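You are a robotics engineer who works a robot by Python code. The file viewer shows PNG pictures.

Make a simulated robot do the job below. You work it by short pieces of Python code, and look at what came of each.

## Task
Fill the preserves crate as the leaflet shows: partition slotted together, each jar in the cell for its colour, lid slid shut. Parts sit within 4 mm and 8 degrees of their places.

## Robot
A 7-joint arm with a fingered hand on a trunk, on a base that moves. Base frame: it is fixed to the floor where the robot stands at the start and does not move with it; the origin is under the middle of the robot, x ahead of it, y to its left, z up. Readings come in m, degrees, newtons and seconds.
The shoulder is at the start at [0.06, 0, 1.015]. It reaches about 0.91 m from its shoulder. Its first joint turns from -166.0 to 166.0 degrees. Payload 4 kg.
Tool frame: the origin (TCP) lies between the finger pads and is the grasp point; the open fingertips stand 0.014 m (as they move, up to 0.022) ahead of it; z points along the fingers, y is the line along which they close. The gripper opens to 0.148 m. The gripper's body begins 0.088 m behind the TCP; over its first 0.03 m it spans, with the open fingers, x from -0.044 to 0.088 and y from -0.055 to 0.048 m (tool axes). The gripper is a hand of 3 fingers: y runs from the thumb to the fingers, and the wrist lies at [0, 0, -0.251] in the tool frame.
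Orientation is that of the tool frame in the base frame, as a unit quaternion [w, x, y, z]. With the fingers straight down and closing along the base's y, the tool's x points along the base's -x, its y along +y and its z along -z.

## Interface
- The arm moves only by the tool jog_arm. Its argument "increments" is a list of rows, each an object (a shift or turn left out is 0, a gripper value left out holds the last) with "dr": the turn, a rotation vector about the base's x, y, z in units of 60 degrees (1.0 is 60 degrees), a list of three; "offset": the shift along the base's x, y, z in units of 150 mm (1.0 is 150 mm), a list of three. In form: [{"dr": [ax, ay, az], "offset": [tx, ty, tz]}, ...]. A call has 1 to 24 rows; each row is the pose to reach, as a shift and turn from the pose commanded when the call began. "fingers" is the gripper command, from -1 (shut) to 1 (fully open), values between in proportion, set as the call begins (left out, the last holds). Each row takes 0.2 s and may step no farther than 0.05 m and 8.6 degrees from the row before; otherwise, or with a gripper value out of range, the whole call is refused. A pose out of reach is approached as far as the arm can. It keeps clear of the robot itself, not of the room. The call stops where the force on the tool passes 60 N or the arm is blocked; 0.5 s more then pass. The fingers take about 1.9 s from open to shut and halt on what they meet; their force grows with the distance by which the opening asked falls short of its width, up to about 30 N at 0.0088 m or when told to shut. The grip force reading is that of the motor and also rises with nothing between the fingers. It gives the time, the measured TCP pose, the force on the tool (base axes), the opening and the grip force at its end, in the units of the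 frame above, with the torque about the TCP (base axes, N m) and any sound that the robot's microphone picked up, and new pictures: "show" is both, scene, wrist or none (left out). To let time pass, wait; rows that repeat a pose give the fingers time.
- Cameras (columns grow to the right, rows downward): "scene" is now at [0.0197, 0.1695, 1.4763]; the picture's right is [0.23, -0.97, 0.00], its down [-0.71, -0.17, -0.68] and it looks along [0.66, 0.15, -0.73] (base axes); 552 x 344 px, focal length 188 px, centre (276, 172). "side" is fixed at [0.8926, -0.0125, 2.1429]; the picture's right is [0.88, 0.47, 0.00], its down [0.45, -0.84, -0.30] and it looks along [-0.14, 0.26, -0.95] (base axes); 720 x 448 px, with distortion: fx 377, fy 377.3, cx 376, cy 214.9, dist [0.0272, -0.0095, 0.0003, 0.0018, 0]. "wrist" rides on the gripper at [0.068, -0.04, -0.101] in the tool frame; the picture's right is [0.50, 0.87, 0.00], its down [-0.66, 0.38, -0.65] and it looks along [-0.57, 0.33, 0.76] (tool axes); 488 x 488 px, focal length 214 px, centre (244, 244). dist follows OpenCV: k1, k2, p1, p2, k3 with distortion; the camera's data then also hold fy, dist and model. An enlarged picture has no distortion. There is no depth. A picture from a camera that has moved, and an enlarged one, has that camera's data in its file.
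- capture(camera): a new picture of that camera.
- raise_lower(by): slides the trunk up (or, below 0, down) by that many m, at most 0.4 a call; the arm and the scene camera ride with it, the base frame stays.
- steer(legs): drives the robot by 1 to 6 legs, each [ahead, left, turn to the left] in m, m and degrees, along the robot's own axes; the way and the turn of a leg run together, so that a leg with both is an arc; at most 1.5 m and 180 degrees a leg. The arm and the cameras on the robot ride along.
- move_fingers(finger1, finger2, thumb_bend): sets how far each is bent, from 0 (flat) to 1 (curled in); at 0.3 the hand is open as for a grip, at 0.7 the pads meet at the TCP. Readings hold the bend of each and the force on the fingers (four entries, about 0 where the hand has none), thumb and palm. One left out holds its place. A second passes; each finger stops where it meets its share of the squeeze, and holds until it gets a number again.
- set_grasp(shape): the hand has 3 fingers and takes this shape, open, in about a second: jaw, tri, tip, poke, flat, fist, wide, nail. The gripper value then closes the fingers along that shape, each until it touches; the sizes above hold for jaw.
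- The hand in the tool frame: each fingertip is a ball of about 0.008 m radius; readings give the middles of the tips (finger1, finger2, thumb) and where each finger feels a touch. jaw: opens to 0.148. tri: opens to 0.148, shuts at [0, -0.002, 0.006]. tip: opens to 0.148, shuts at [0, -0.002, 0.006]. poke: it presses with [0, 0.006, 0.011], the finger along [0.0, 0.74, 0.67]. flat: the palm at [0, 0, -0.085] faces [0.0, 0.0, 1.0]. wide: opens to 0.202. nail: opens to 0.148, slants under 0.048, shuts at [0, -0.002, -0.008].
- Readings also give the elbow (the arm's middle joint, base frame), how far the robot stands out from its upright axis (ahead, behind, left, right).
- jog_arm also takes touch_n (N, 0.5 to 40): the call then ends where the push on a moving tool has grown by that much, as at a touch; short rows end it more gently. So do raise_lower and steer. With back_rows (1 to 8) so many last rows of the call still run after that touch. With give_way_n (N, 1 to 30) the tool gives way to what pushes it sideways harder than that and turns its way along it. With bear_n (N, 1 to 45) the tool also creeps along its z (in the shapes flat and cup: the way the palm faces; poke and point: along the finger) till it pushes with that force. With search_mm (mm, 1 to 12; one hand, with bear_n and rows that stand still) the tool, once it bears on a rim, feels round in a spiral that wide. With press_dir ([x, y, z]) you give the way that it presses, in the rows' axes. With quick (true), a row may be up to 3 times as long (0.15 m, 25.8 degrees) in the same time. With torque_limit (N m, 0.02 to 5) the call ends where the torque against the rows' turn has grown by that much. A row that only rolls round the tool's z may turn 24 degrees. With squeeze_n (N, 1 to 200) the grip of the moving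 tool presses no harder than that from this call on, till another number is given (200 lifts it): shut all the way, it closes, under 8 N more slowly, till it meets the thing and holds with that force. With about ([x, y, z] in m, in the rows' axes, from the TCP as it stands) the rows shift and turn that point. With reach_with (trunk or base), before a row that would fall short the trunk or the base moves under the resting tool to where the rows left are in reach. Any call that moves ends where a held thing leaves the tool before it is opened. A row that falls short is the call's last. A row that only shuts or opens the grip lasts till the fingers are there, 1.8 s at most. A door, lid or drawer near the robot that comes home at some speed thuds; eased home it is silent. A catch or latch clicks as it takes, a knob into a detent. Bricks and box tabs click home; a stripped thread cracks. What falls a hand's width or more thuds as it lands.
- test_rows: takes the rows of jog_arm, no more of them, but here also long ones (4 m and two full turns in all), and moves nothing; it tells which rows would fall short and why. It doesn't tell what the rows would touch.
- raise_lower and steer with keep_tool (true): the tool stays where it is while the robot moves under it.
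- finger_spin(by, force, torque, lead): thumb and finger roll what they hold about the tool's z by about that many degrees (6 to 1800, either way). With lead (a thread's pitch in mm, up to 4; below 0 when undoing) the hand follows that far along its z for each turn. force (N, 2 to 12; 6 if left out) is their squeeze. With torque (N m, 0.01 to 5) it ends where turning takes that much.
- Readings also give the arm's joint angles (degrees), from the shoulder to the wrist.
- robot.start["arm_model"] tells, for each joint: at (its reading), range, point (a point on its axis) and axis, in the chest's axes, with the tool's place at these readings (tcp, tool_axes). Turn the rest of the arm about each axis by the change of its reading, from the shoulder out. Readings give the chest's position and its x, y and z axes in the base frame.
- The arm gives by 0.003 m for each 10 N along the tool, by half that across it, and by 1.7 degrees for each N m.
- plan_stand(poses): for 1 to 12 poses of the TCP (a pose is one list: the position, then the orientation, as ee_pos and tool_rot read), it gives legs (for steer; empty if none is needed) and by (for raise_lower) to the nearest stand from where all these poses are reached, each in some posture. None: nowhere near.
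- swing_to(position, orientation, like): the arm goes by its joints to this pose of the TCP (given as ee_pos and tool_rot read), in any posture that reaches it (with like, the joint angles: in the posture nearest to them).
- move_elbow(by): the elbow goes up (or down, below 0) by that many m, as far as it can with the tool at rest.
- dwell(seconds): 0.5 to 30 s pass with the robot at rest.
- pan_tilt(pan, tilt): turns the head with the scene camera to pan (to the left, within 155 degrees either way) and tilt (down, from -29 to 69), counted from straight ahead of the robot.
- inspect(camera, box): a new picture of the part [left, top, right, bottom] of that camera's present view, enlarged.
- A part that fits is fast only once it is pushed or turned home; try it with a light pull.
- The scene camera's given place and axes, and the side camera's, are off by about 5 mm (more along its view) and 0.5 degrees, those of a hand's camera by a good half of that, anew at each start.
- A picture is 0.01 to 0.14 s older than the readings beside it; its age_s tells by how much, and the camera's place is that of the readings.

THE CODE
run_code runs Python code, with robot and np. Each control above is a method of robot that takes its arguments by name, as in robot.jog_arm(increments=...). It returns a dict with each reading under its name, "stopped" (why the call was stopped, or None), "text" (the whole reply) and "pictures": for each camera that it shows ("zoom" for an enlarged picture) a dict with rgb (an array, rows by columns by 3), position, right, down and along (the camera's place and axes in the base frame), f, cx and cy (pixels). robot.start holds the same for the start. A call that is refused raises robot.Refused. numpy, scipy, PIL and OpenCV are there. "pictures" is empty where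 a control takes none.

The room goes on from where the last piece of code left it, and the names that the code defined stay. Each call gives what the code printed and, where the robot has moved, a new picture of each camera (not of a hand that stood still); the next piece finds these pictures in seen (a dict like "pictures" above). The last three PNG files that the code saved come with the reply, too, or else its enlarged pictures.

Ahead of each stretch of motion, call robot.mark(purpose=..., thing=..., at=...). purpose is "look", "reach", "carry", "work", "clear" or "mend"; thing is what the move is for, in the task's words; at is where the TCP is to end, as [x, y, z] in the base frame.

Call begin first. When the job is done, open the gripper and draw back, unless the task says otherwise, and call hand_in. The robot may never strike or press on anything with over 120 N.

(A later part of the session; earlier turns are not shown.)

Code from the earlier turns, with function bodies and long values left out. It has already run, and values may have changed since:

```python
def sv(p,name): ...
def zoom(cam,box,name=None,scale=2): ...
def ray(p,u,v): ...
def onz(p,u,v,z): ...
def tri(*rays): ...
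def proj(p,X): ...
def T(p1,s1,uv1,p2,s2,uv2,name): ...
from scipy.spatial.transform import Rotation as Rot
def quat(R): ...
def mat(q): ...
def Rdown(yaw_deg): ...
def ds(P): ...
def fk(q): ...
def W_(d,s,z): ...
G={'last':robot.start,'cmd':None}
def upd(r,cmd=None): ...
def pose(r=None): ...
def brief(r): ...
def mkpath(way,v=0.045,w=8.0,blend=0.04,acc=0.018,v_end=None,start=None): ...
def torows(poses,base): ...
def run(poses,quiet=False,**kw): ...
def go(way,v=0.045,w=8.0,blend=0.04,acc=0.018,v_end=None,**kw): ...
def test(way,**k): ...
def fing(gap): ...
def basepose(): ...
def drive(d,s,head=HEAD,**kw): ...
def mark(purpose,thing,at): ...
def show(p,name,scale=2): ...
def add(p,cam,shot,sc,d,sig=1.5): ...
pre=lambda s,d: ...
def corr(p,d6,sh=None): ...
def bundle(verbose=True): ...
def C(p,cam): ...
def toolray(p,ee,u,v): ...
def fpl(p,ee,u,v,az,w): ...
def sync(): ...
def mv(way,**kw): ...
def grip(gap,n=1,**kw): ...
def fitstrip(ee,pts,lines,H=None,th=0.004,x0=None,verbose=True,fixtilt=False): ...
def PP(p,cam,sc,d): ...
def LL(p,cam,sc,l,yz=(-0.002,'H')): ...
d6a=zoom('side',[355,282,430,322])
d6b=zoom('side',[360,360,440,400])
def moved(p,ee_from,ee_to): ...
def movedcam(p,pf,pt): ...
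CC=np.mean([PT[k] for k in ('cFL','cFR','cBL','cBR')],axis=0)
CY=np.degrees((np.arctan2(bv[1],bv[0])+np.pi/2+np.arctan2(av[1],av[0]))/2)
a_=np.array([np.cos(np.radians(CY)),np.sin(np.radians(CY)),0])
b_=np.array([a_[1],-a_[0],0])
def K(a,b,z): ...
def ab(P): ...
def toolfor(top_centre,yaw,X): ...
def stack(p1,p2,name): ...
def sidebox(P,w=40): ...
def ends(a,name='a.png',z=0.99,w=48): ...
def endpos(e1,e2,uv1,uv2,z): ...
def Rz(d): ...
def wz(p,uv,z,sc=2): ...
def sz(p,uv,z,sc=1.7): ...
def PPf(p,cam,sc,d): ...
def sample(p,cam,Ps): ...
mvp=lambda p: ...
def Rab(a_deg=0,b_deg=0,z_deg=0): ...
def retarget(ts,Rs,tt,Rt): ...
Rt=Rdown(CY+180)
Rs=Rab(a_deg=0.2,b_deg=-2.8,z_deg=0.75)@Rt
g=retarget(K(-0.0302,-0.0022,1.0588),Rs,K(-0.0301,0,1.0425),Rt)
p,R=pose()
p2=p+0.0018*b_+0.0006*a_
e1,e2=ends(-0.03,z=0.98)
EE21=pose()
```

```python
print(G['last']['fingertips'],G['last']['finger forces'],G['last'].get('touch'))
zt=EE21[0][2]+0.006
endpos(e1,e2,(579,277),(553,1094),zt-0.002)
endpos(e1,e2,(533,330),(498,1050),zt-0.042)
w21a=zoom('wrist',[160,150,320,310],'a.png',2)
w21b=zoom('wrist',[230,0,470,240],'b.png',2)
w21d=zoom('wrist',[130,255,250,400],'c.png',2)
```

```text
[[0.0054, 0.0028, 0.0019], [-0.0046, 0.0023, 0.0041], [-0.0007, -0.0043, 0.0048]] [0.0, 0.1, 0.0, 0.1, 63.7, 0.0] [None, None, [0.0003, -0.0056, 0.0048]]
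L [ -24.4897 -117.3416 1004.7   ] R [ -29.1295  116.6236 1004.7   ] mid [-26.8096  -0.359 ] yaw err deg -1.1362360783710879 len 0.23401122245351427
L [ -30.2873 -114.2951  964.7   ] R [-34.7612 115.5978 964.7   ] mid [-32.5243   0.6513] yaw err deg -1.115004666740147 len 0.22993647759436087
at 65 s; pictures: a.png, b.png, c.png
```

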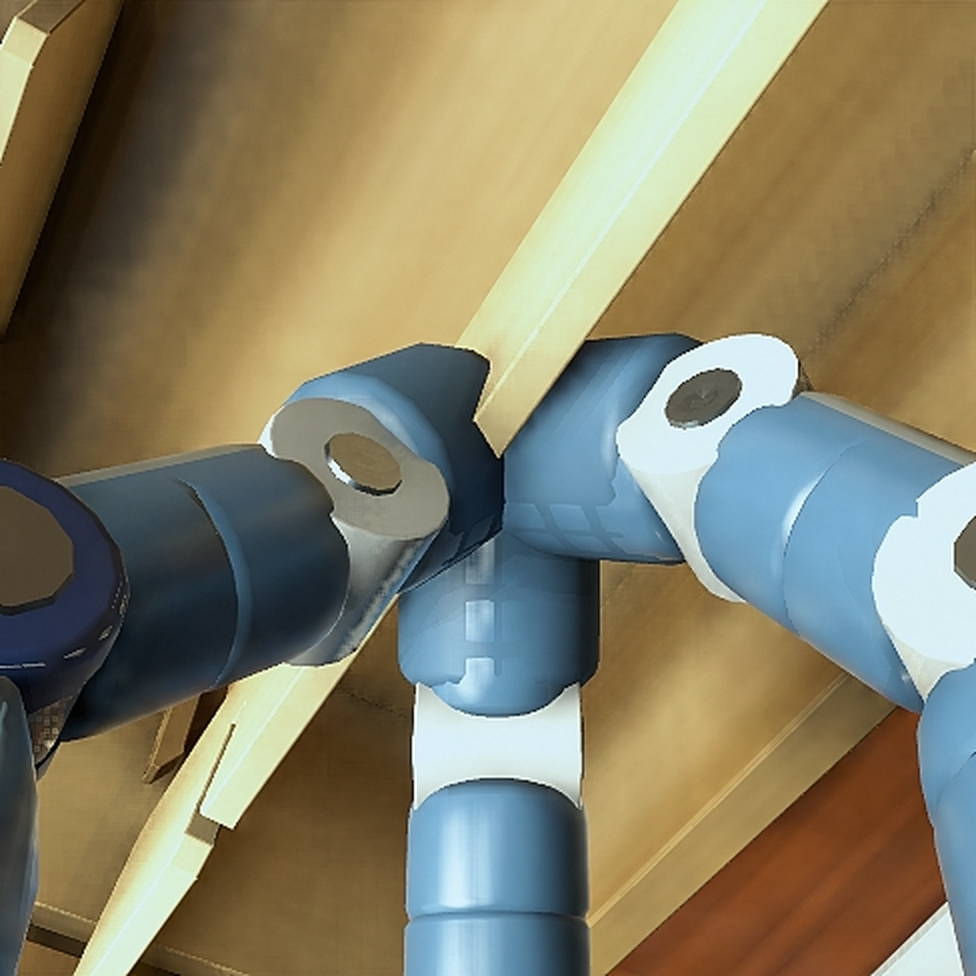

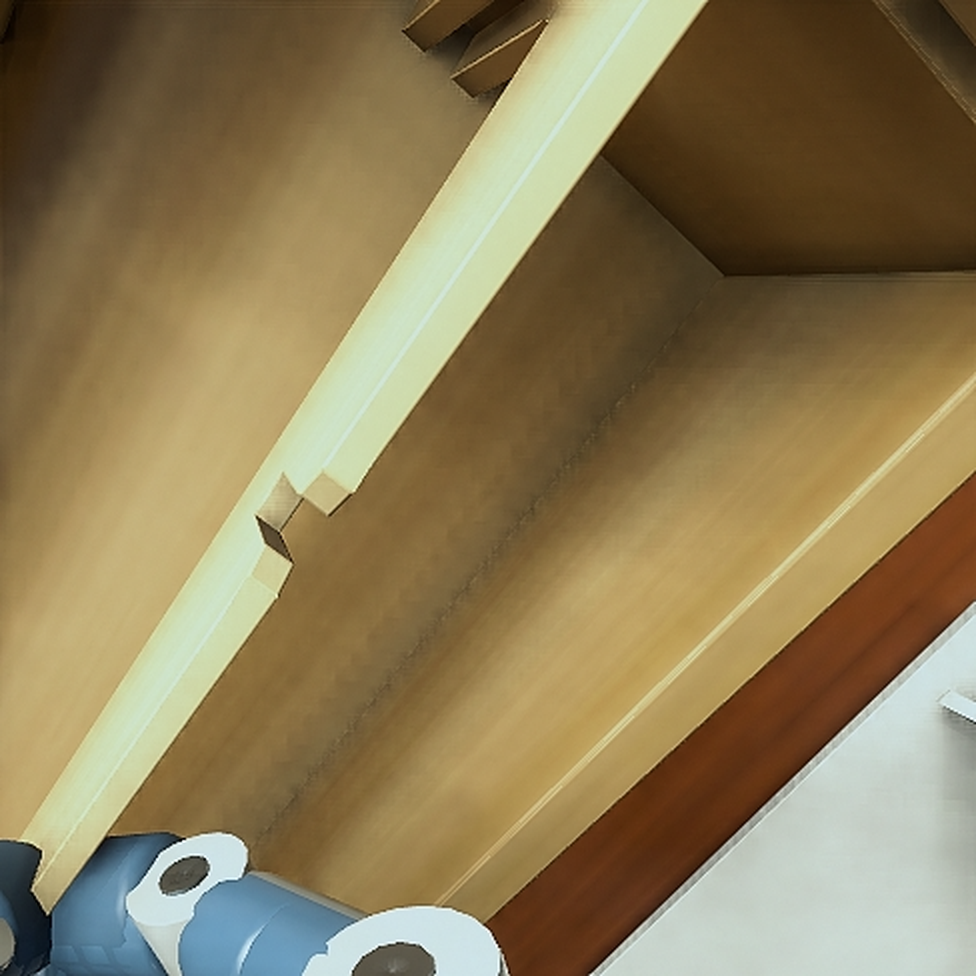

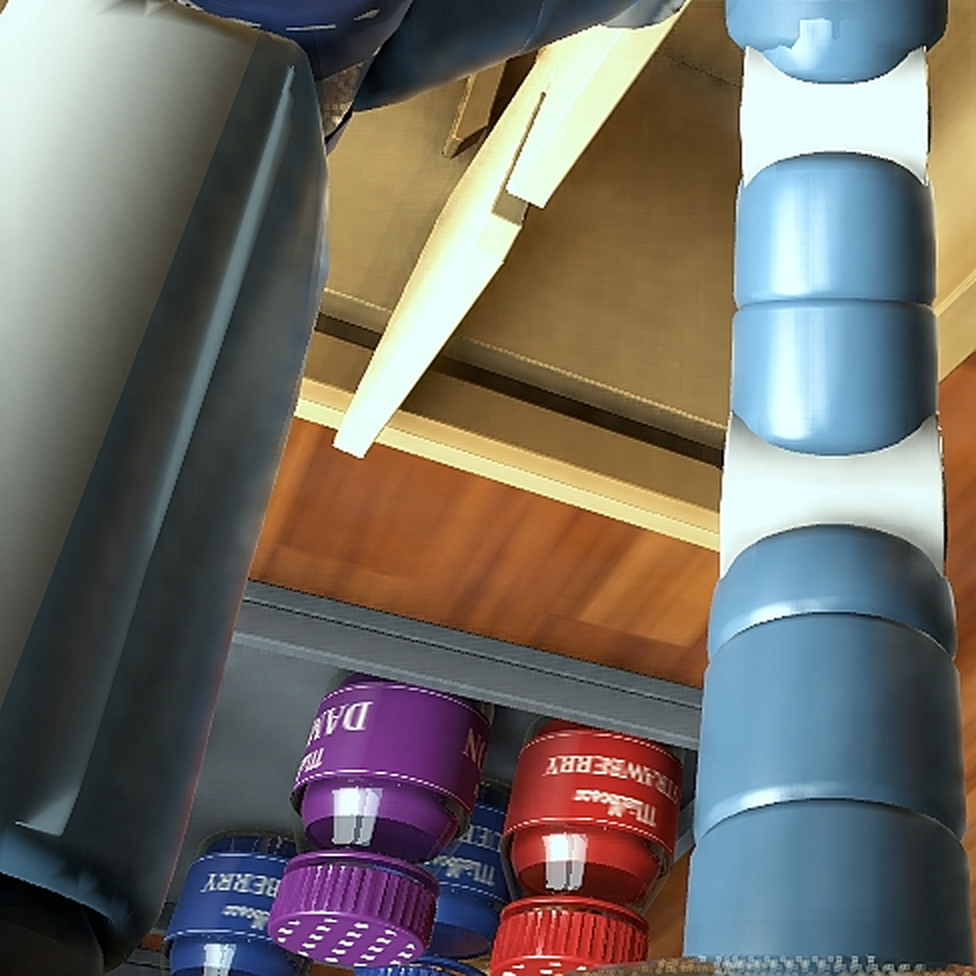

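```python
x=fitstrip(EE21,PP(w21b,'wrist',2,dict(a1=(340,482),b0=(263,588)))+PP(w21d,'wrist',2,dict(c1=(525,199),d1=(348,452))),LL(w21b,'wrist',2,[(555,0),(310,400),(22,838)])+LL(w21d,'wrist',2,[(545,42),(462,210)]),H=0.042)
Rs=EE21[1]@Rot.from_rotvec(x[3:6]).as_matrix(); ts=EE21[0]+EE21[1]@x[:3]
for u in (-0.117,0.117): print(u,'top',ab(ts+Rs@[u,0,0.0])*1000,'bottom',ab(ts+Rs@[u,0,0.042])*1000)
Rs=Rab(b_deg=-5.3,z_deg=-1.13)@Rt
g=retarget(K(-0.0268,-0.0003,1.0065),Rs,K(-0.0305,0,1.0045),Rt)
r=mv([g],v=0.006,w=2.5,acc=0.003)
e1,e2=ends(-0.03,z=0.98); EE22=pose()
```

```text
strip t [-1.0589 -7.0174 -7.4121] rot deg [-8.1058  0.1366  0.2556] H 0.042 rms px 2.4926857691120325
-0.117 top [ -25.178  -117.968  1007.0285] bottom [ -29.071  -117.522   965.2117]
0.117 top [ -28.5906  115.9902 1009.8413] bottom [-32.4836 116.4362 968.0245]
t 65.9 stop None | p [ 0.9184 -0.02    0.9983] ds [0.7176 0.5734 0.9983] yaw -147.27 zax [ 0.1232  0.0714 -0.9898] | F [0.4, -0.5, -0.2] T [-0.03, 0.01, 0.04] gap 0.001 grip 21.8 
   q [18.1, 43.2, 32.1, 83.7, -29.3, 53.1, -153.7] elbow ds [0.3949 0.6502 1.3794] base [0.4299, -0.4113, 37.0] chestz 1.1542
at 66 s; pictures: scene, wrist, side, a.png
```

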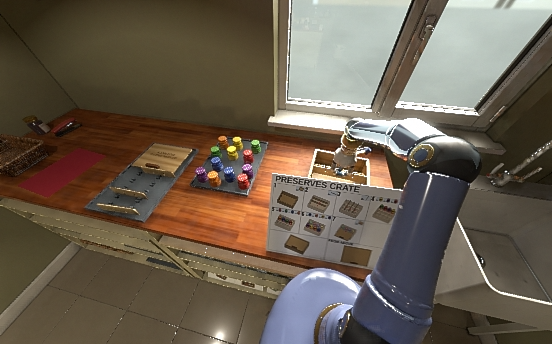

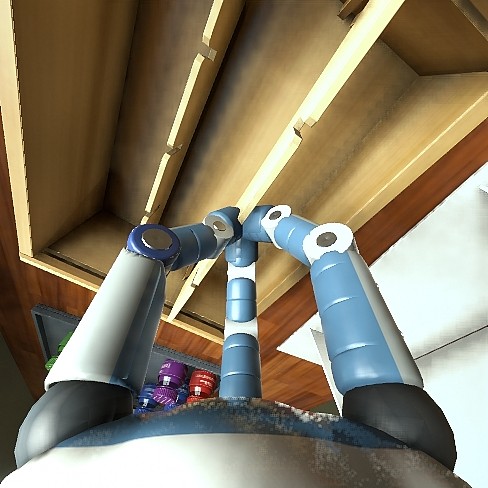

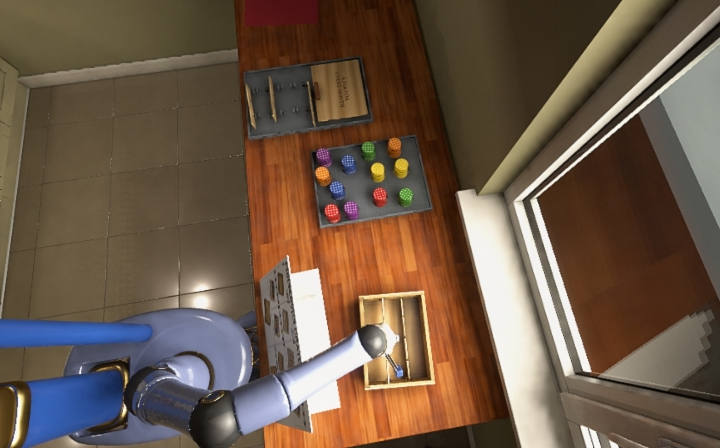

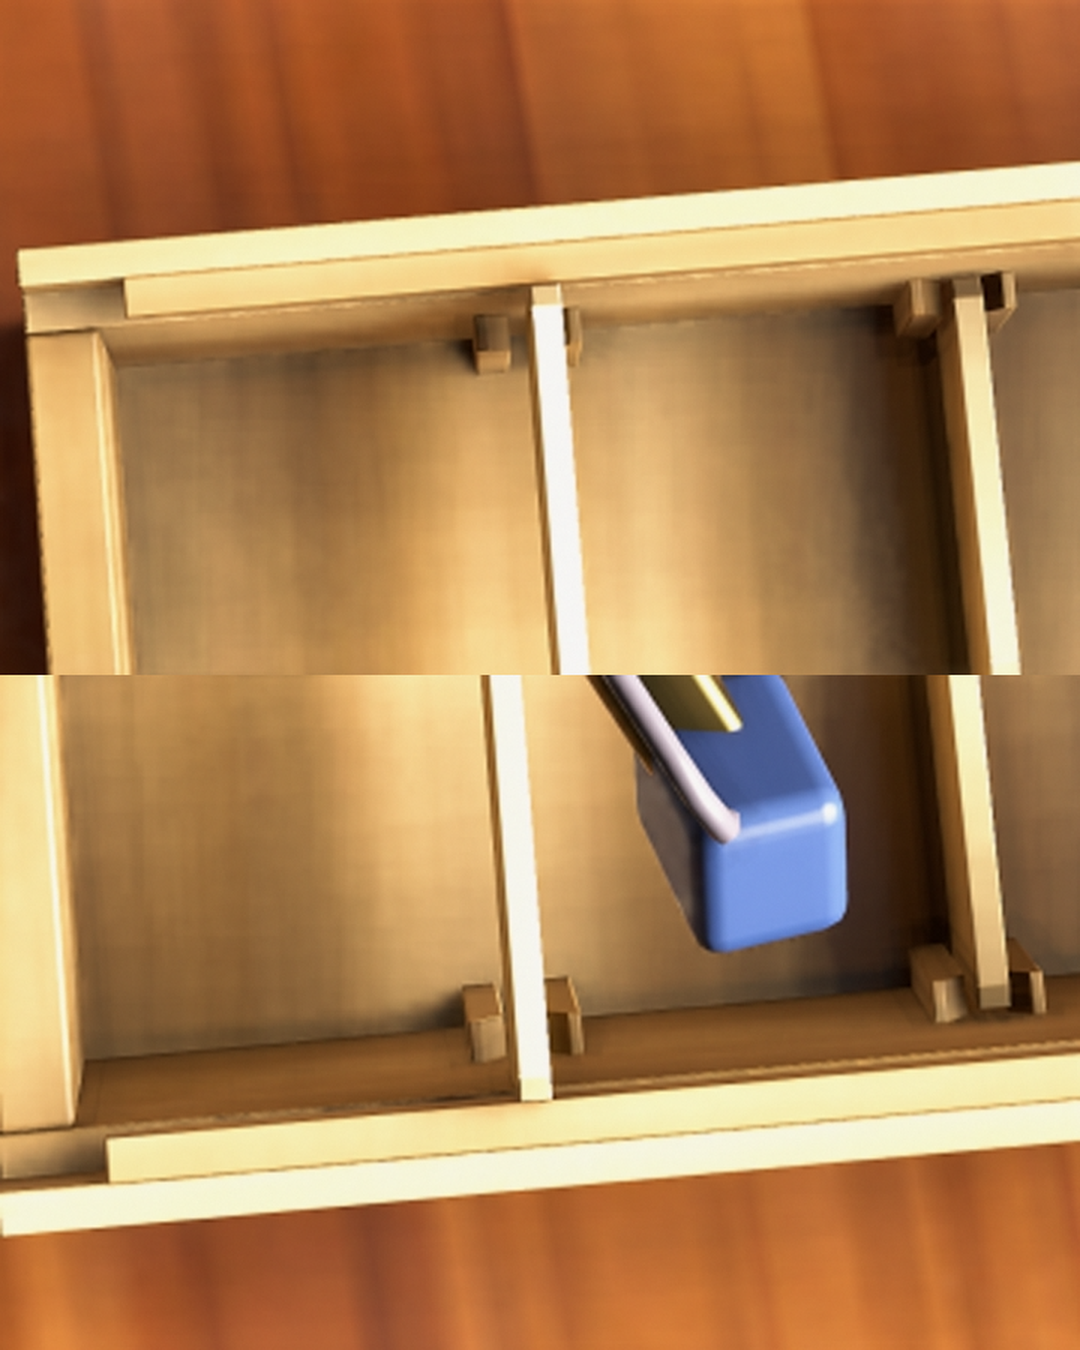

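```python
A,B=endpos(e1,e2,(545,286),(537,1100),1.002)
p,R=pose(); R2=Rz(0.5)@R
r=mv([(p+[0,0,-0.003]-0.0003*a_,R2),(p+[0,0,-0.052]-0.0007*a_,R2)],v=0.005,acc=0.002,v_end=0.0015,blend=0.002,touch_n=5)
e1,e2=ends(-0.03,z=0.95); EE23=pose(); print(r['fingertips'],r['finger forces'])
```

```text
L [ -28.9963 -116.7815 1002.    ] R [ -31.1032  117.4597 1002.    ] mid [-30.0497   0.3391] yaw err deg -0.5153619676865723 len 0.23425060760910424
t 69.1 stop stopped in row 13: the force on the tool changed by as much as was asked; the commanded pose now lies on the row's line, as far along as the tool got | p [ 0.917  -0.0206  0.9499] ds [0.7161 0.573  0.9499] yaw -146.87 zax [ 0.1194  0.0738 -0.9901] | F [0.2, 0.3, 0.8] T [0.06, 0.04, 0.02] gap 0.001 grip 21.8 
   q [17.2, 47.0, 30.2, 85.9, -31.8, 47.3, -152.1] elbow ds [0.4116 0.6504 1.3609] base [0.4299, -0.4113, 37.0] chestz 1.1542
[[0.0054, 0.0028, 0.0019], [-0.0046, 0.0023, 0.0041], [-0.0007, -0.0043, 0.0048]] [0.1, 0.0, 0.1, 0.0, 66.4, 0.0]
at 69 s; pictures: scene, wrist, side, a.png
```

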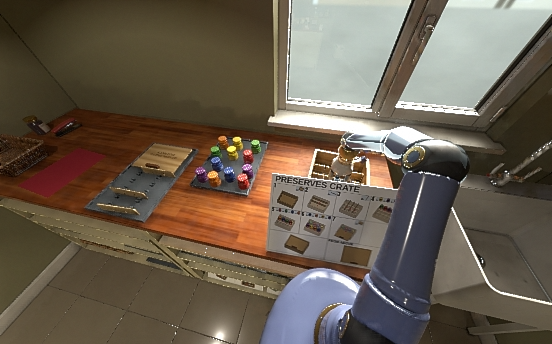

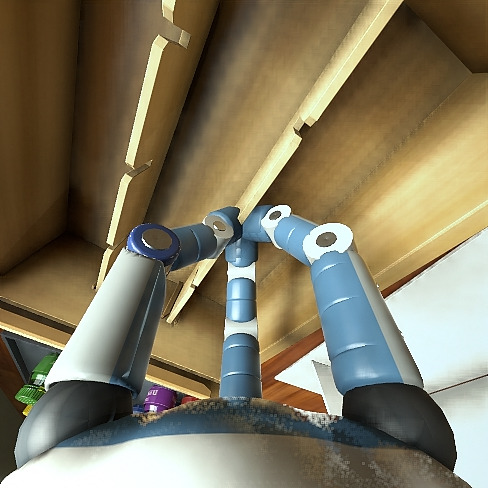

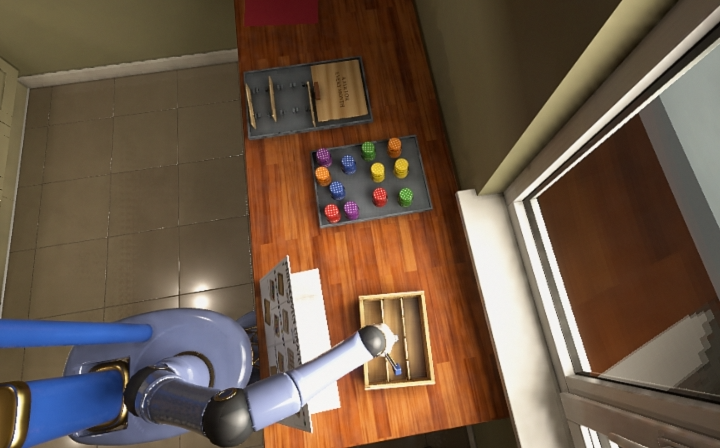

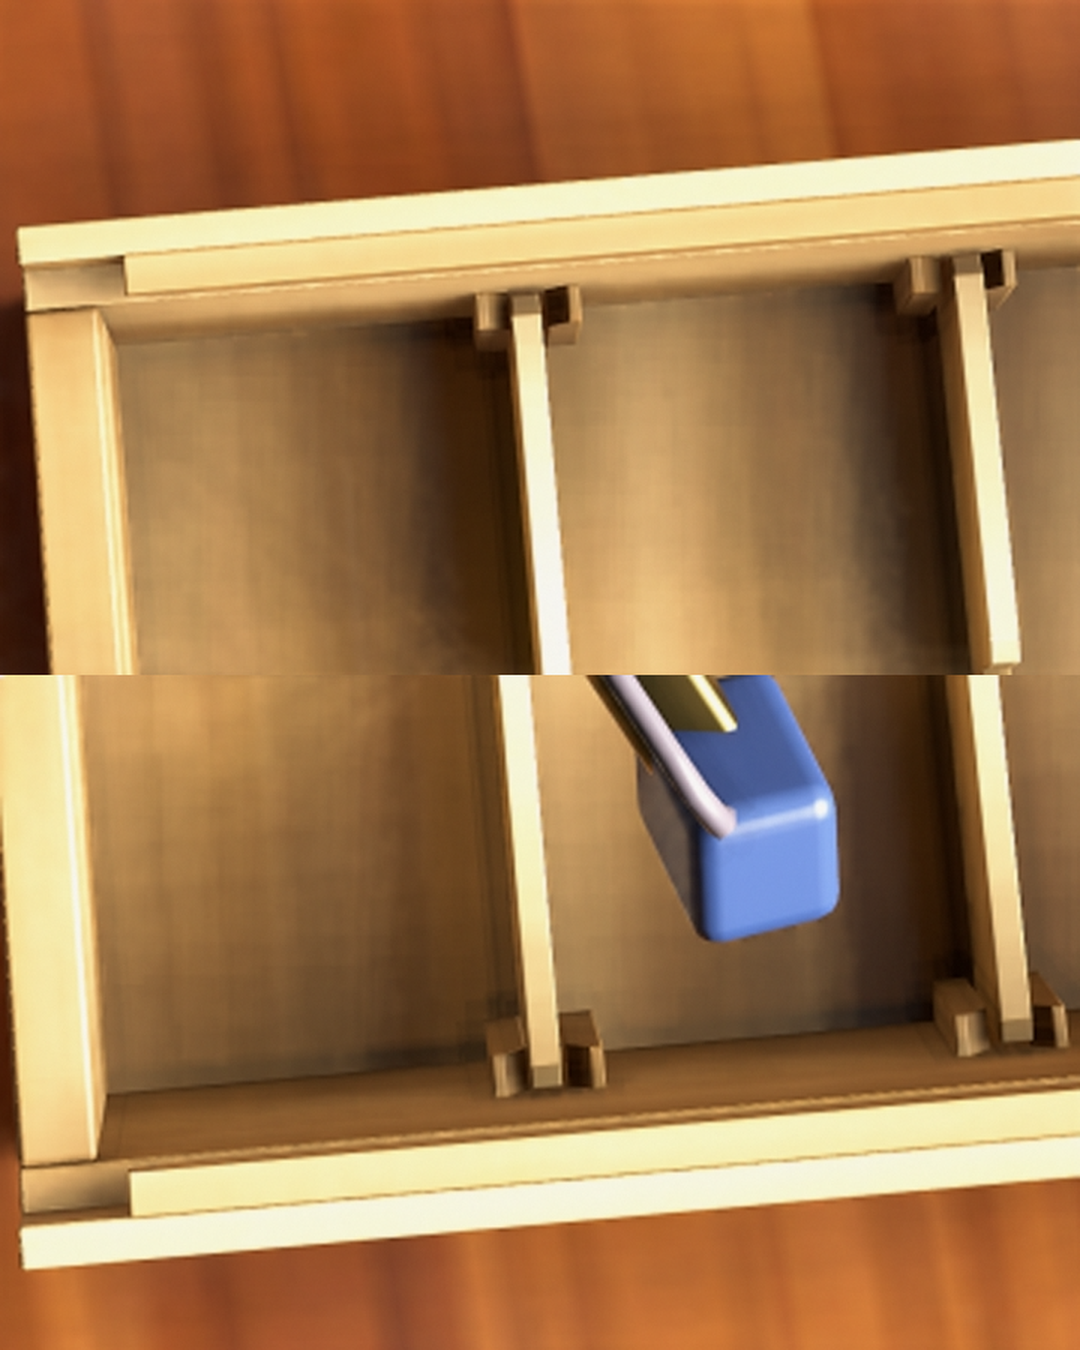

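```python
mark('clear','second long partition strip',K(-0.01,0,1.04))
r=grip(0.018); print(r.get('touch'))
w24=zoom('wrist',[160,150,320,310],'a.png',2)
```

```text
t 70.4 stop None | p [ 0.9159 -0.0222  0.9509] ds [0.7143 0.5736 0.9509] yaw -146.69 zax [ 0.1182  0.0677 -0.9907] | F [-3.6, -2.0, -0.2] T [0.03, 0.03, 0.02] gap 0.0201 grip 0.2 
   q [17.1, 47.0, 30.1, 86.0, -31.8, 47.4, -152.1] elbow ds [0.4088 0.6546 1.36  ] base [0.4298, -0.4113, 37.0] chestz 1.1543
   tips [[0.0141, 0.008, 0.0058], [-0.0154, 0.008, 0.0059], [0.0002, -0.0182, 0.0062]] ff [0.0, 0.0, 0.0, 0.0, 54.9, 0.0]
[None, None, [0.0007, -0.019, 0.004]]
at 70 s; pictures: scene, wrist, side, a.png
```

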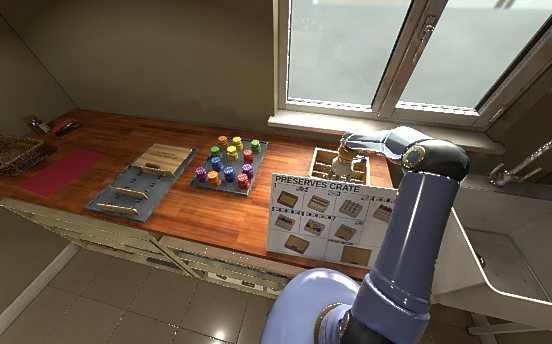

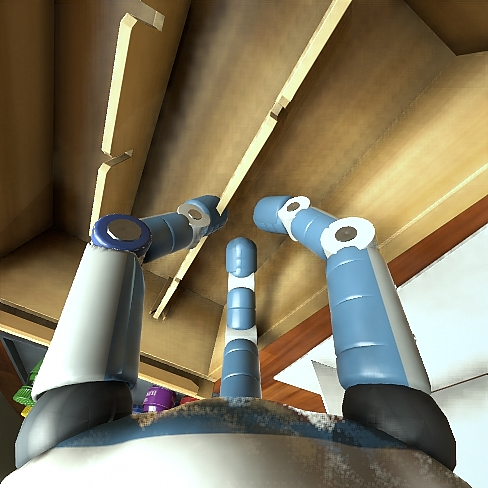

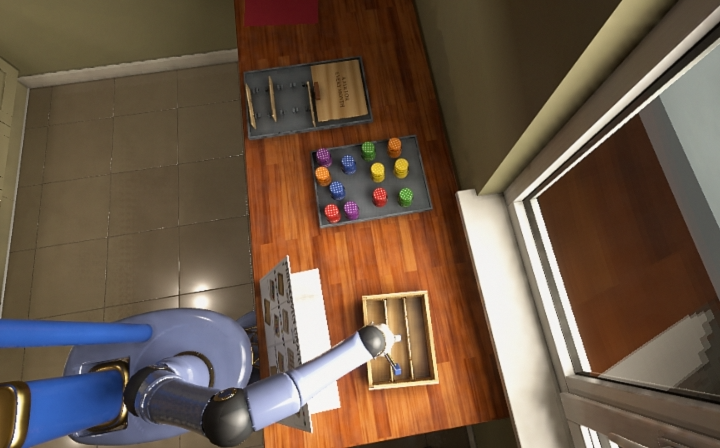

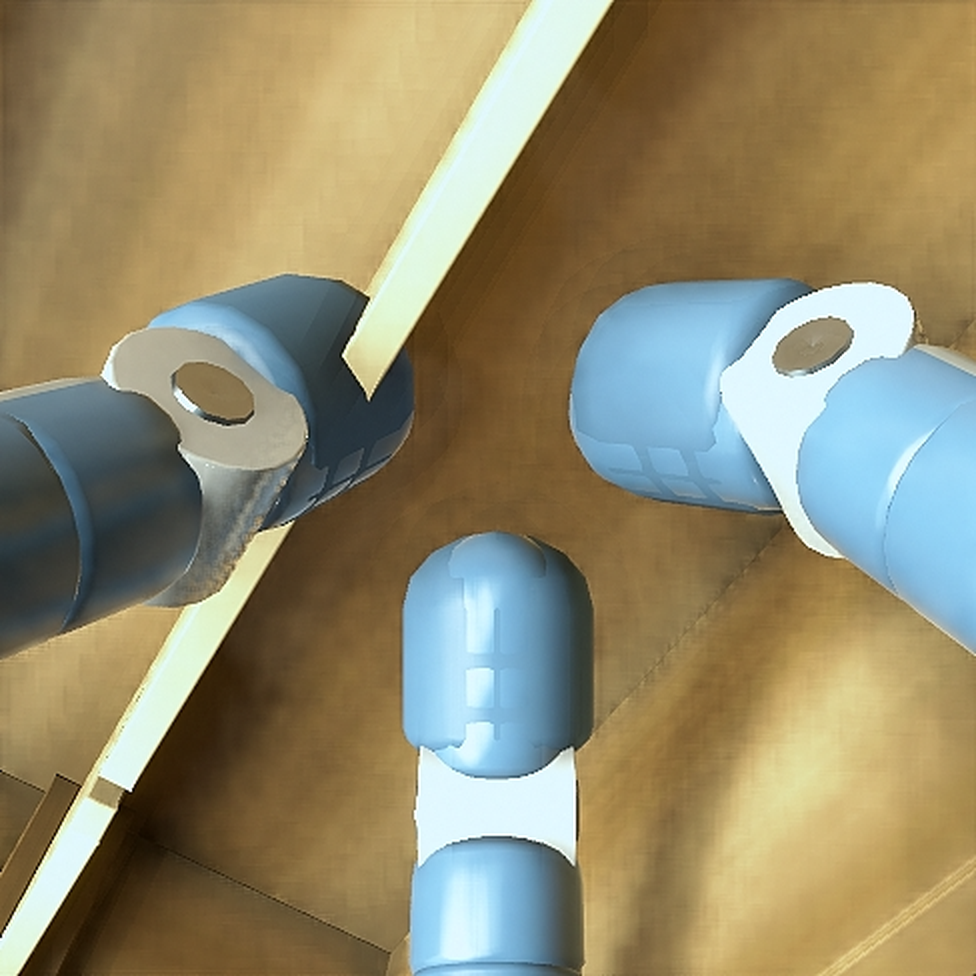

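```python
d24=zoom('side',[350,282,450,398],'a.png',1.7)
s24=zoom('scene',[300,125,390,190],'b.png',2)
print(G['last']['text'])
p,R=pose(); print('thumb',ab(p+R@np.array(G['last']['fingertips'][2])))
```

```text
time: 70.4
ee_pos: [0.9159, -0.0222, 0.9509]
tool_rot: [-0.058, 0.878, -0.474, 0.036]
force: [-3.6, -2.0, -0.2]
mean force: [-1.78, -1.35, 0.16]
wrist_torque: [0.03, 0.03, 0.02]
finger_gap: 0.0201
grip_force: 0.2
shape: jaw
bend: [0.65, 0.65, 0.64]
finger forces: [0.0, 0.0, 0.0, 0.0, 54.9, 0.0]
fingertips: [[0.0141, 0.008, 0.0058], [-0.0154, 0.008, 0.0059], [0.0002, -0.0182, 0.0062]]
touch: [-, -, [0.0007, -0.019, 0.004]]
joint angles: [17.1, 47.0, 30.1, 86.0, -31.8, 47.4, -152.1]
elbow: [0.7223, -0.272, 1.36]
joints allow a turn about the tool's z of: [360.0, -30.0]
trunk travel left (down, up): [-0.589, 0.001]
robot x, y, heading: [0.4298, -0.4113, 37.0]
stands out: [0.682, 0.332, 0.34, 0.3]
chest position: [0.4296, -0.4137, 1.1543]
chest axes: [[0.7981, 0.6025, 0.0003], [-0.6025, 0.7981, -0.0001], [-0.0003, -0.0001, 1.0]]
head pan, tilt: [13.1, 47.2]
thumb [-0.0205  0.0009  0.9472]
at 70 s; pictures: a.png, b.png
```

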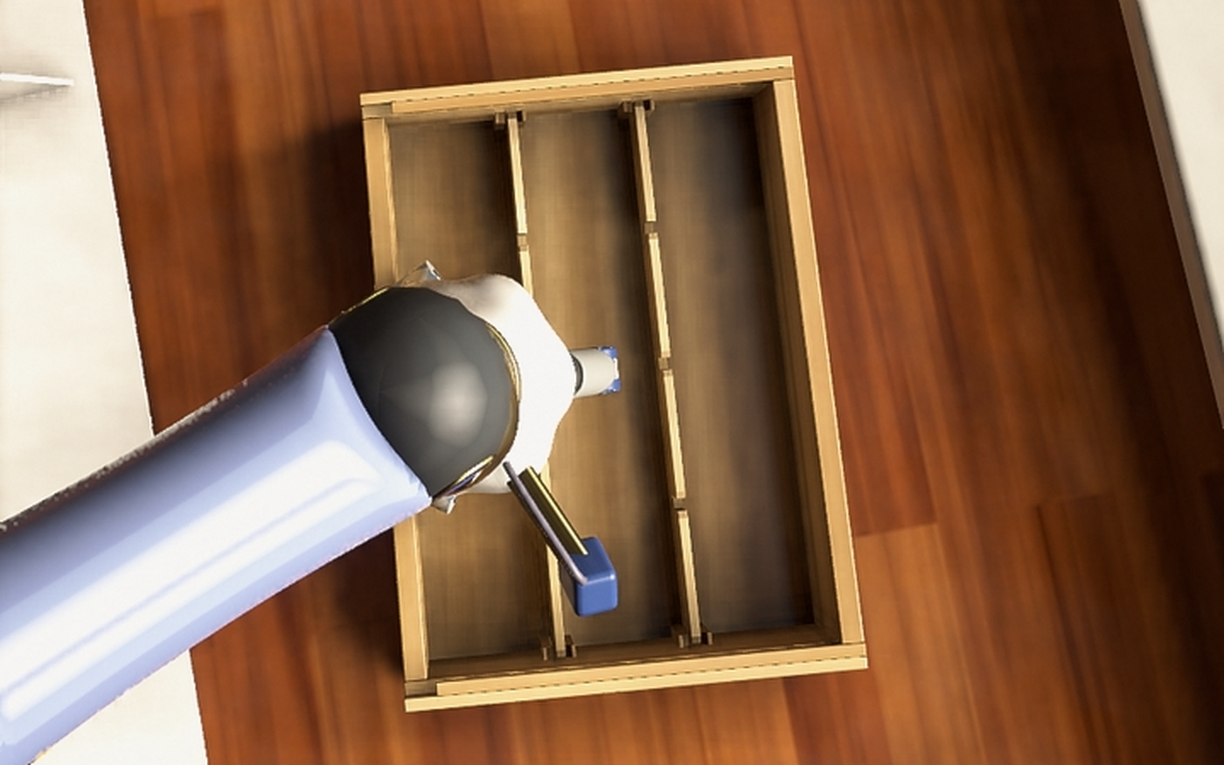

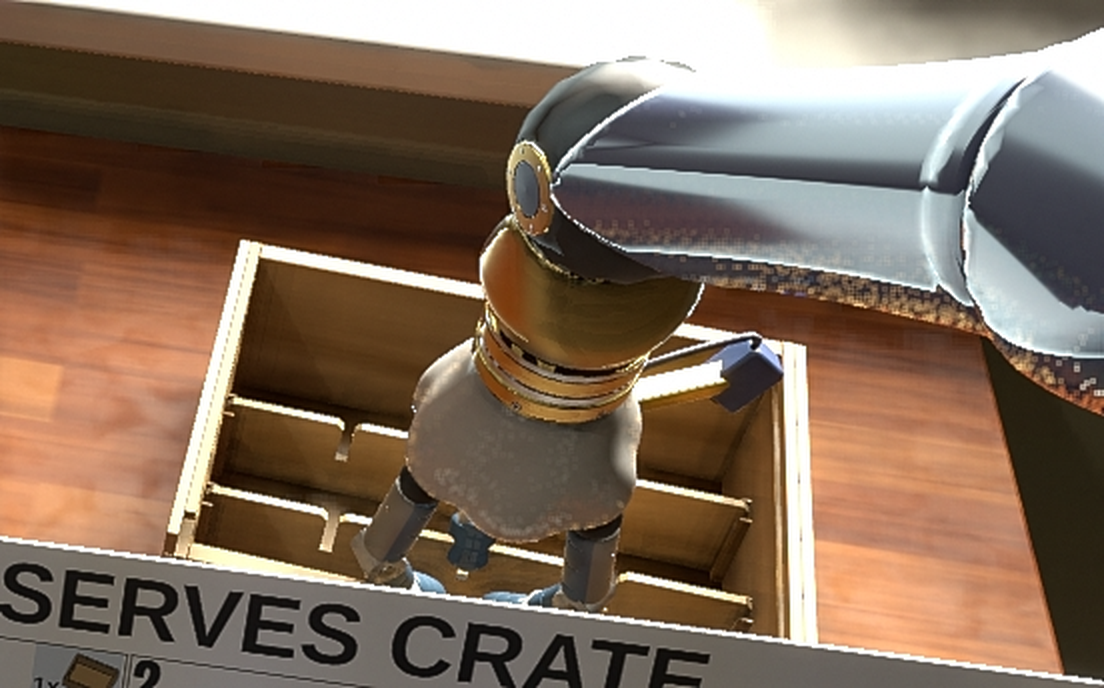

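```python
def crate_from(p,sc,FL,BL,BR,FR,z=0.9967):
    global CC,CY,a_,b_
    Q={k:onz(C(p,'side'),uv[0]/sc,uv[1]/sc,z) for k,uv in dict(FL=FL,BL=BL,BR=BR,FR=FR).items()}
    c=np.mean(list(Q.values()),axis=0); c[2]=0
    bv=Q['FR']-Q['FL']+Q['BR']-Q['BL']; av=Q['BL']-Q['FL']+Q['BR']-Q['FR']
    y=np.degrees((np.arctan2(bv[1],bv[0])+np.pi/2+np.arctan2(av[1],av[0]))/2)
    print('crate shift',ab(c)[:2]*1000,'turn',y-CY,'size',np.linalg.norm(av)/2,np.linalg.norm(bv)/2)
    CC,CY=c,y; a_=np.array([np.cos(np.radians(CY)),np.sin(np.radians(CY)),0]); b_=np.array([a_[1],-a_[0],0])
CC0,CY0=CC.copy(),CY
crate_from(d24,1.7,(361,94),(791,57),(867,667),(406,713))
p,R=pose(); th=p+R@np.array(G['last']['fingertips'][2]); print('thumb',ab(th))
Rn=Rab(b_deg=-6)@Rdown(CY+180); print('wrist dir a',(-Rn[:,2])@a_)
pn=th-Rn@np.array(G['last']['fingertips'][2])
mark('mend','thumb stuck in the strip slot',pn)
mid=Rot.from_rotvec(0.5*Rot.from_matrix(Rn@R.T).as_rotvec()).as_matrix()@R
r=mv([(th-mid@np.array(G['last']['fingertips'][2]),mid),(pn,Rn)],v=0.01,w=2.5,acc=0.005,blend=0.001); print(r['fingertips'],r['finger forces'],r.get('touch'))
r=upd(robot.move_fingers(finger1=0.45,finger2=0.45)); brief(r); print(r['bend'],r['fingertips'],r['finger forces'],r.get('touch'))
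s25=zoom('scene',[300,125,390,190],'b.png',2); d25=zoom('side',[350,282,450,398],'a.png',1.7)
```

```text
crate shift [9.6029 0.5965] turn 0.29273339640724316 size 0.19504257677792786 0.25535232019593507
thumb [-0.0301  0.0001  0.9472]
wrist dir a 0.10452846326765348
t 72.1 stop None | p [ 0.9186 -0.0198  0.9557] ds [0.7179 0.5733 0.9557] yaw -147.18 zax [-0.0813 -0.049  -0.9955] | F [-1.7, 0.0, -0.4] T [0.03, -0.06, -0.03] gap 0.0188 grip 0.1 
   q [14.8, 56.6, 31.8, 66.2, -26.9, 69.8, -159.2] elbow ds [0.4461 0.6509 1.314 ] base [0.4299, -0.4113, 37.0] chestz 1.1542
[[0.0147, 0.0084, 0.0053], [-0.0154, 0.008, 0.0059], [0.0003, -0.0192, 0.0059]] [0.1, 0.1, 0.1, 0.0, 62.0, 0.0] [None, None, [-0.0007, -0.0188, 0.007]]
t 73.4 stop None | p [ 0.9188 -0.0196  0.9553] ds [0.7182 0.5733 0.9553] yaw -147.18 zax [-0.0813 -0.049  -0.9955] | F [-1.4, -2.8, -1.1] T [0.02, -0.08, -0.03] gap 0.0471 grip 31.0 
   q [14.7, 56.6, 31.8, 66.2, -26.9, 69.8, -159.2] elbow ds [0.4419 0.6492 1.3117] base [0.4299, -0.4113, 37.0] chestz 1.1542
[0.47, 0.47, 0.64] [[0.044, 0.0261, 0.006], [-0.0441, 0.026, 0.0061], [0.0003, -0.0192, 0.0059]] [0.1, 0.1, 0.0, 0.0, 63.2, 0.1] [None, None, [-0.0003, -0.0193, 0.0061]]
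at 73 s; pictures: scene, wrist, side, b.png, a.png
```

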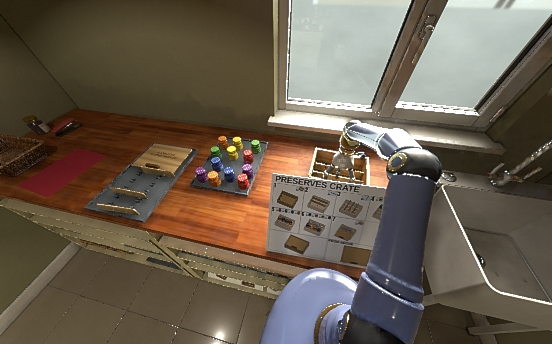

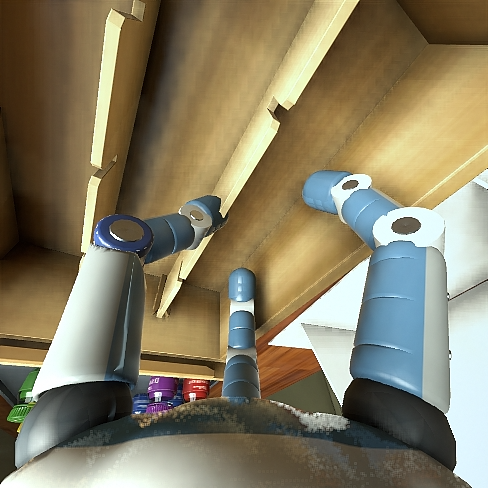

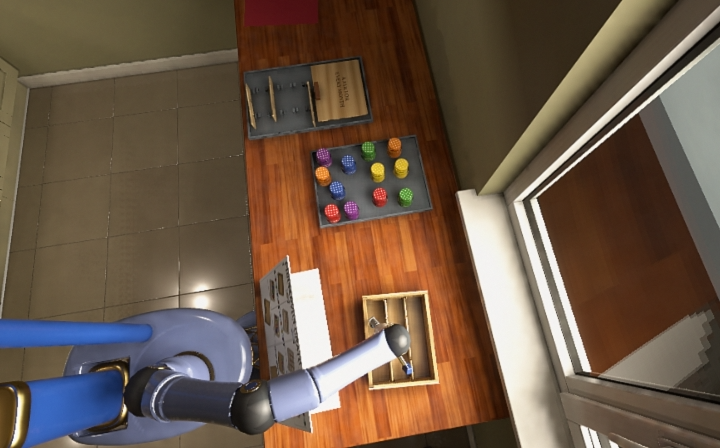

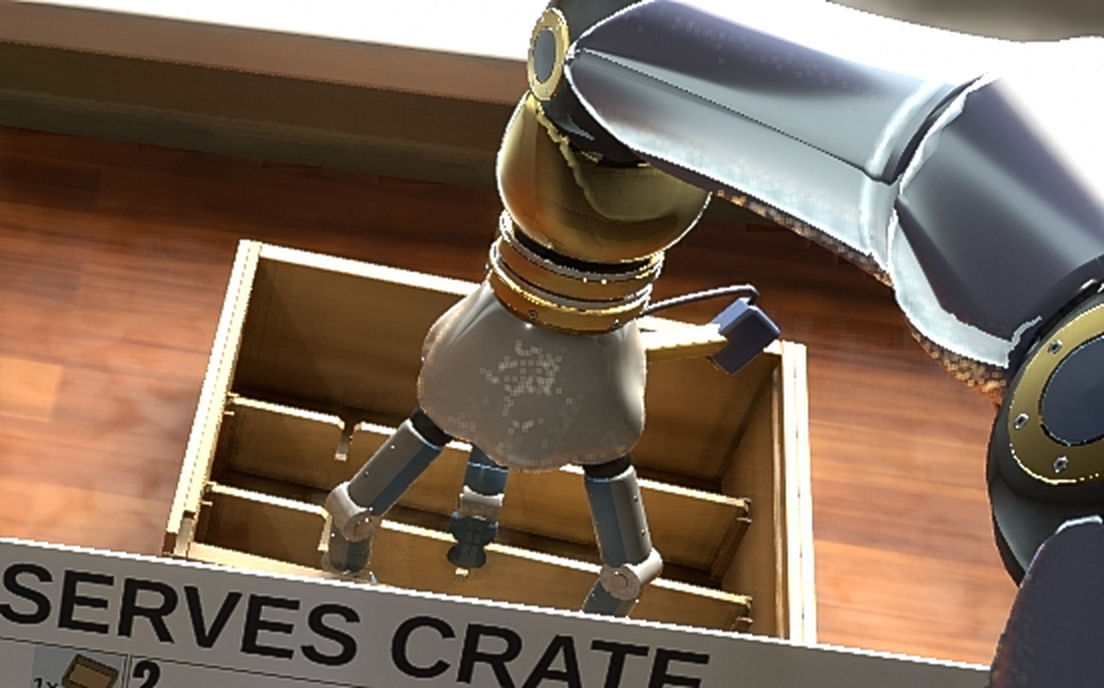

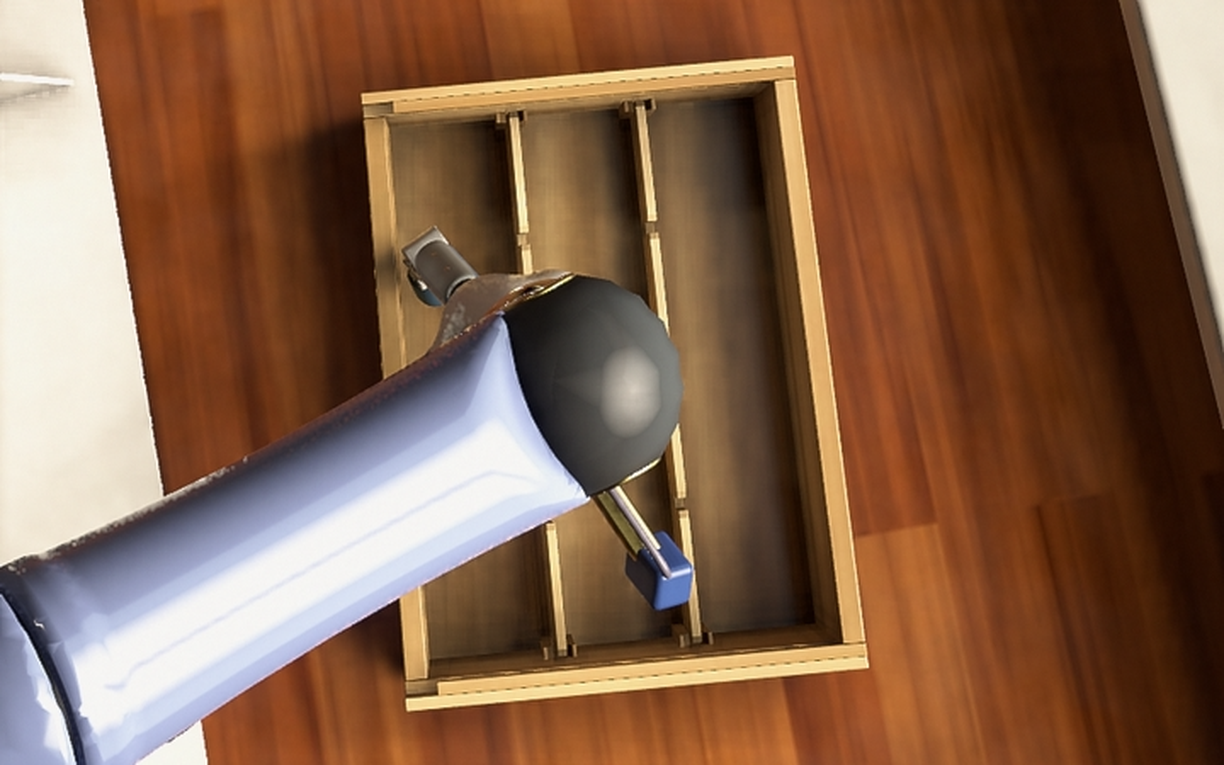

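```python
r=upd(robot.move_fingers(finger1=0.37,finger2=0.37)); brief(r); print(r['bend'],r['fingertips'],r['finger forces'],r.get('touch'))
s25=zoom('scene',[300,125,390,190],'b.png',2); w25=zoom('wrist',[160,150,320,310],'a.png',2)
```

```text
t 74.5 stop None | p [ 0.9186 -0.0189  0.9537] ds [0.7184 0.5726 0.9537] yaw -147.03 zax [-0.0831 -0.0526 -0.9952] | F [2.4, -0.2, -0.4] T [-0.01, -0.01, 0.02] gap 0.0673 grip 33.9 
   q [14.7, 56.8, 31.8, 65.8, -26.9, 70.0, -159.3] elbow ds [0.4436 0.6512 1.312 ] base [0.4299, -0.4112, 37.0] chestz 1.1542
[0.35, 0.36, 0.65] [[0.0632, 0.037, 0.0054], [-0.0624, 0.0349, 0.0059], [-0.0001, -0.0169, 0.0049]] [2.6, 3.2, 0.1, 0.0, 62.2, 0.0] [[0.0646, 0.0459, -0.0148], [-0.0643, 0.0447, -0.0154], [-0.0007, -0.0172, 0.0056]]
at 75 s; pictures: scene, wrist, side, b.png, a.png
```

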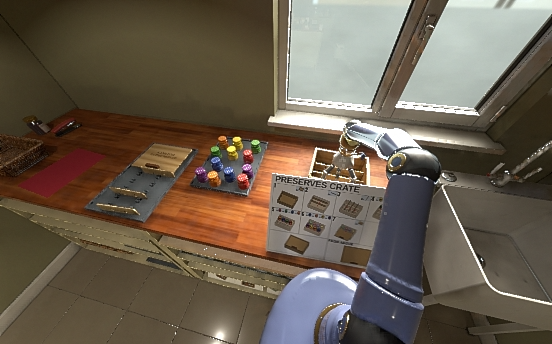

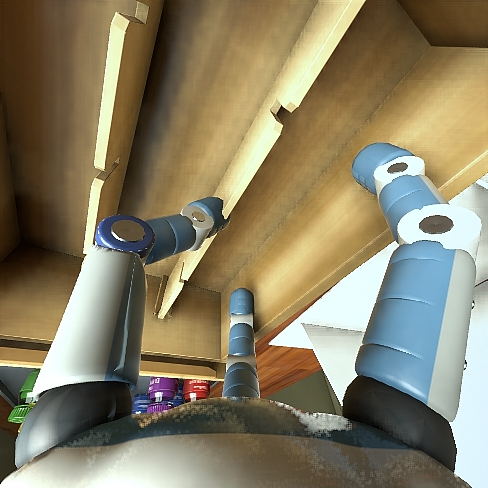

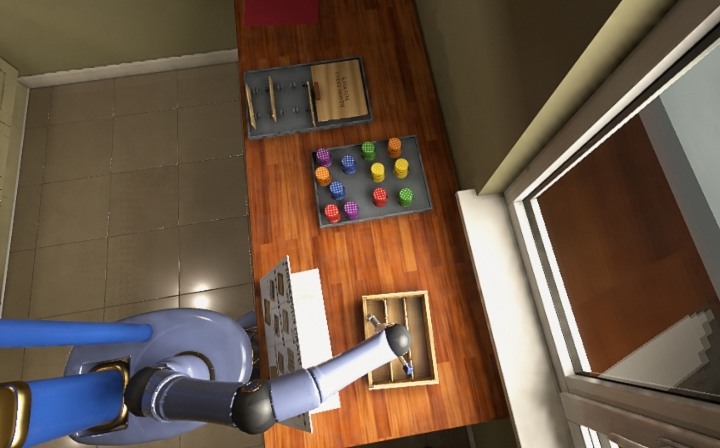

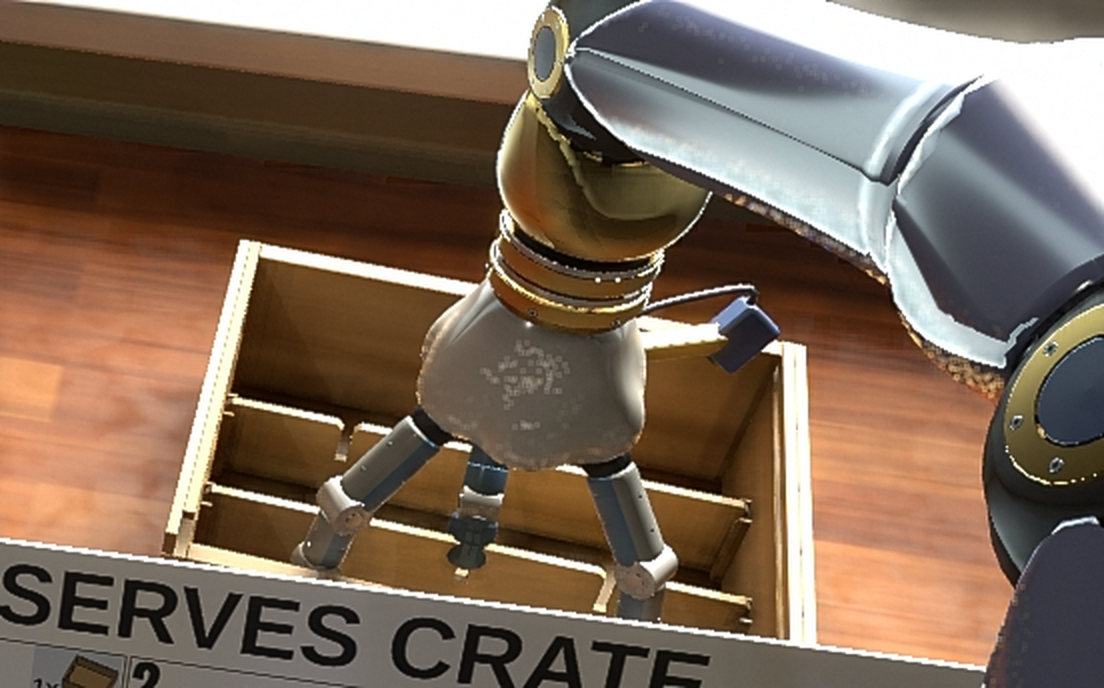

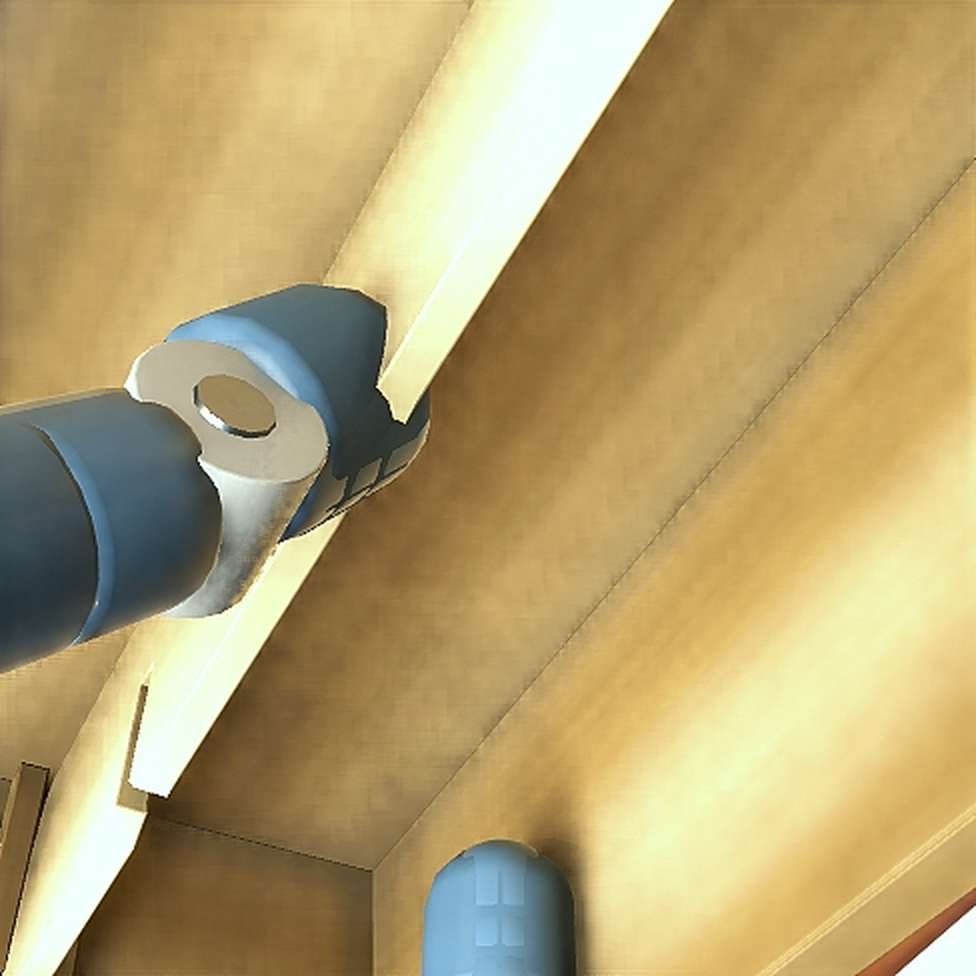

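```python
r=upd(robot.move_fingers(finger1=0.33,finger2=0.33,thumb_bend=0.56)); brief(r); print(r['bend'],r['fingertips'],r['finger forces'],r.get('touch'))
s26=zoom('scene',[300,125,390,190],'b.png',2); w26=zoom('wrist',[160,150,320,310],'a.png',2)
```

```text
t 75.8 stop None | p [ 0.9167 -0.0188  0.9553] ds [0.717  0.5714 0.9553] yaw -147.08 zax [-0.0813 -0.0491 -0.9955] | F [1.5, 0.3, -0.2] T [0.01, -0.01, 0.04] gap 0.0844 grip 0.5 
   q [14.7, 56.7, 31.9, 65.9, -26.9, 70.0, -159.3] elbow ds [0.4413 0.6475 1.313 ] base [0.4299, -0.4113, 37.0] chestz 1.1543
[0.32, 0.33, 0.55] [[0.0687, 0.0387, 0.0047], [-0.0652, 0.037, 0.0063], [-0.0001, -0.0333, 0.0054]] [0.5, 0.0, 0.0, 0.0, 0.0, 0.0] [[0.0712, 0.047, 0.0058], None, None]
at 76 s; pictures: scene, wrist, side, b.png, a.png
```

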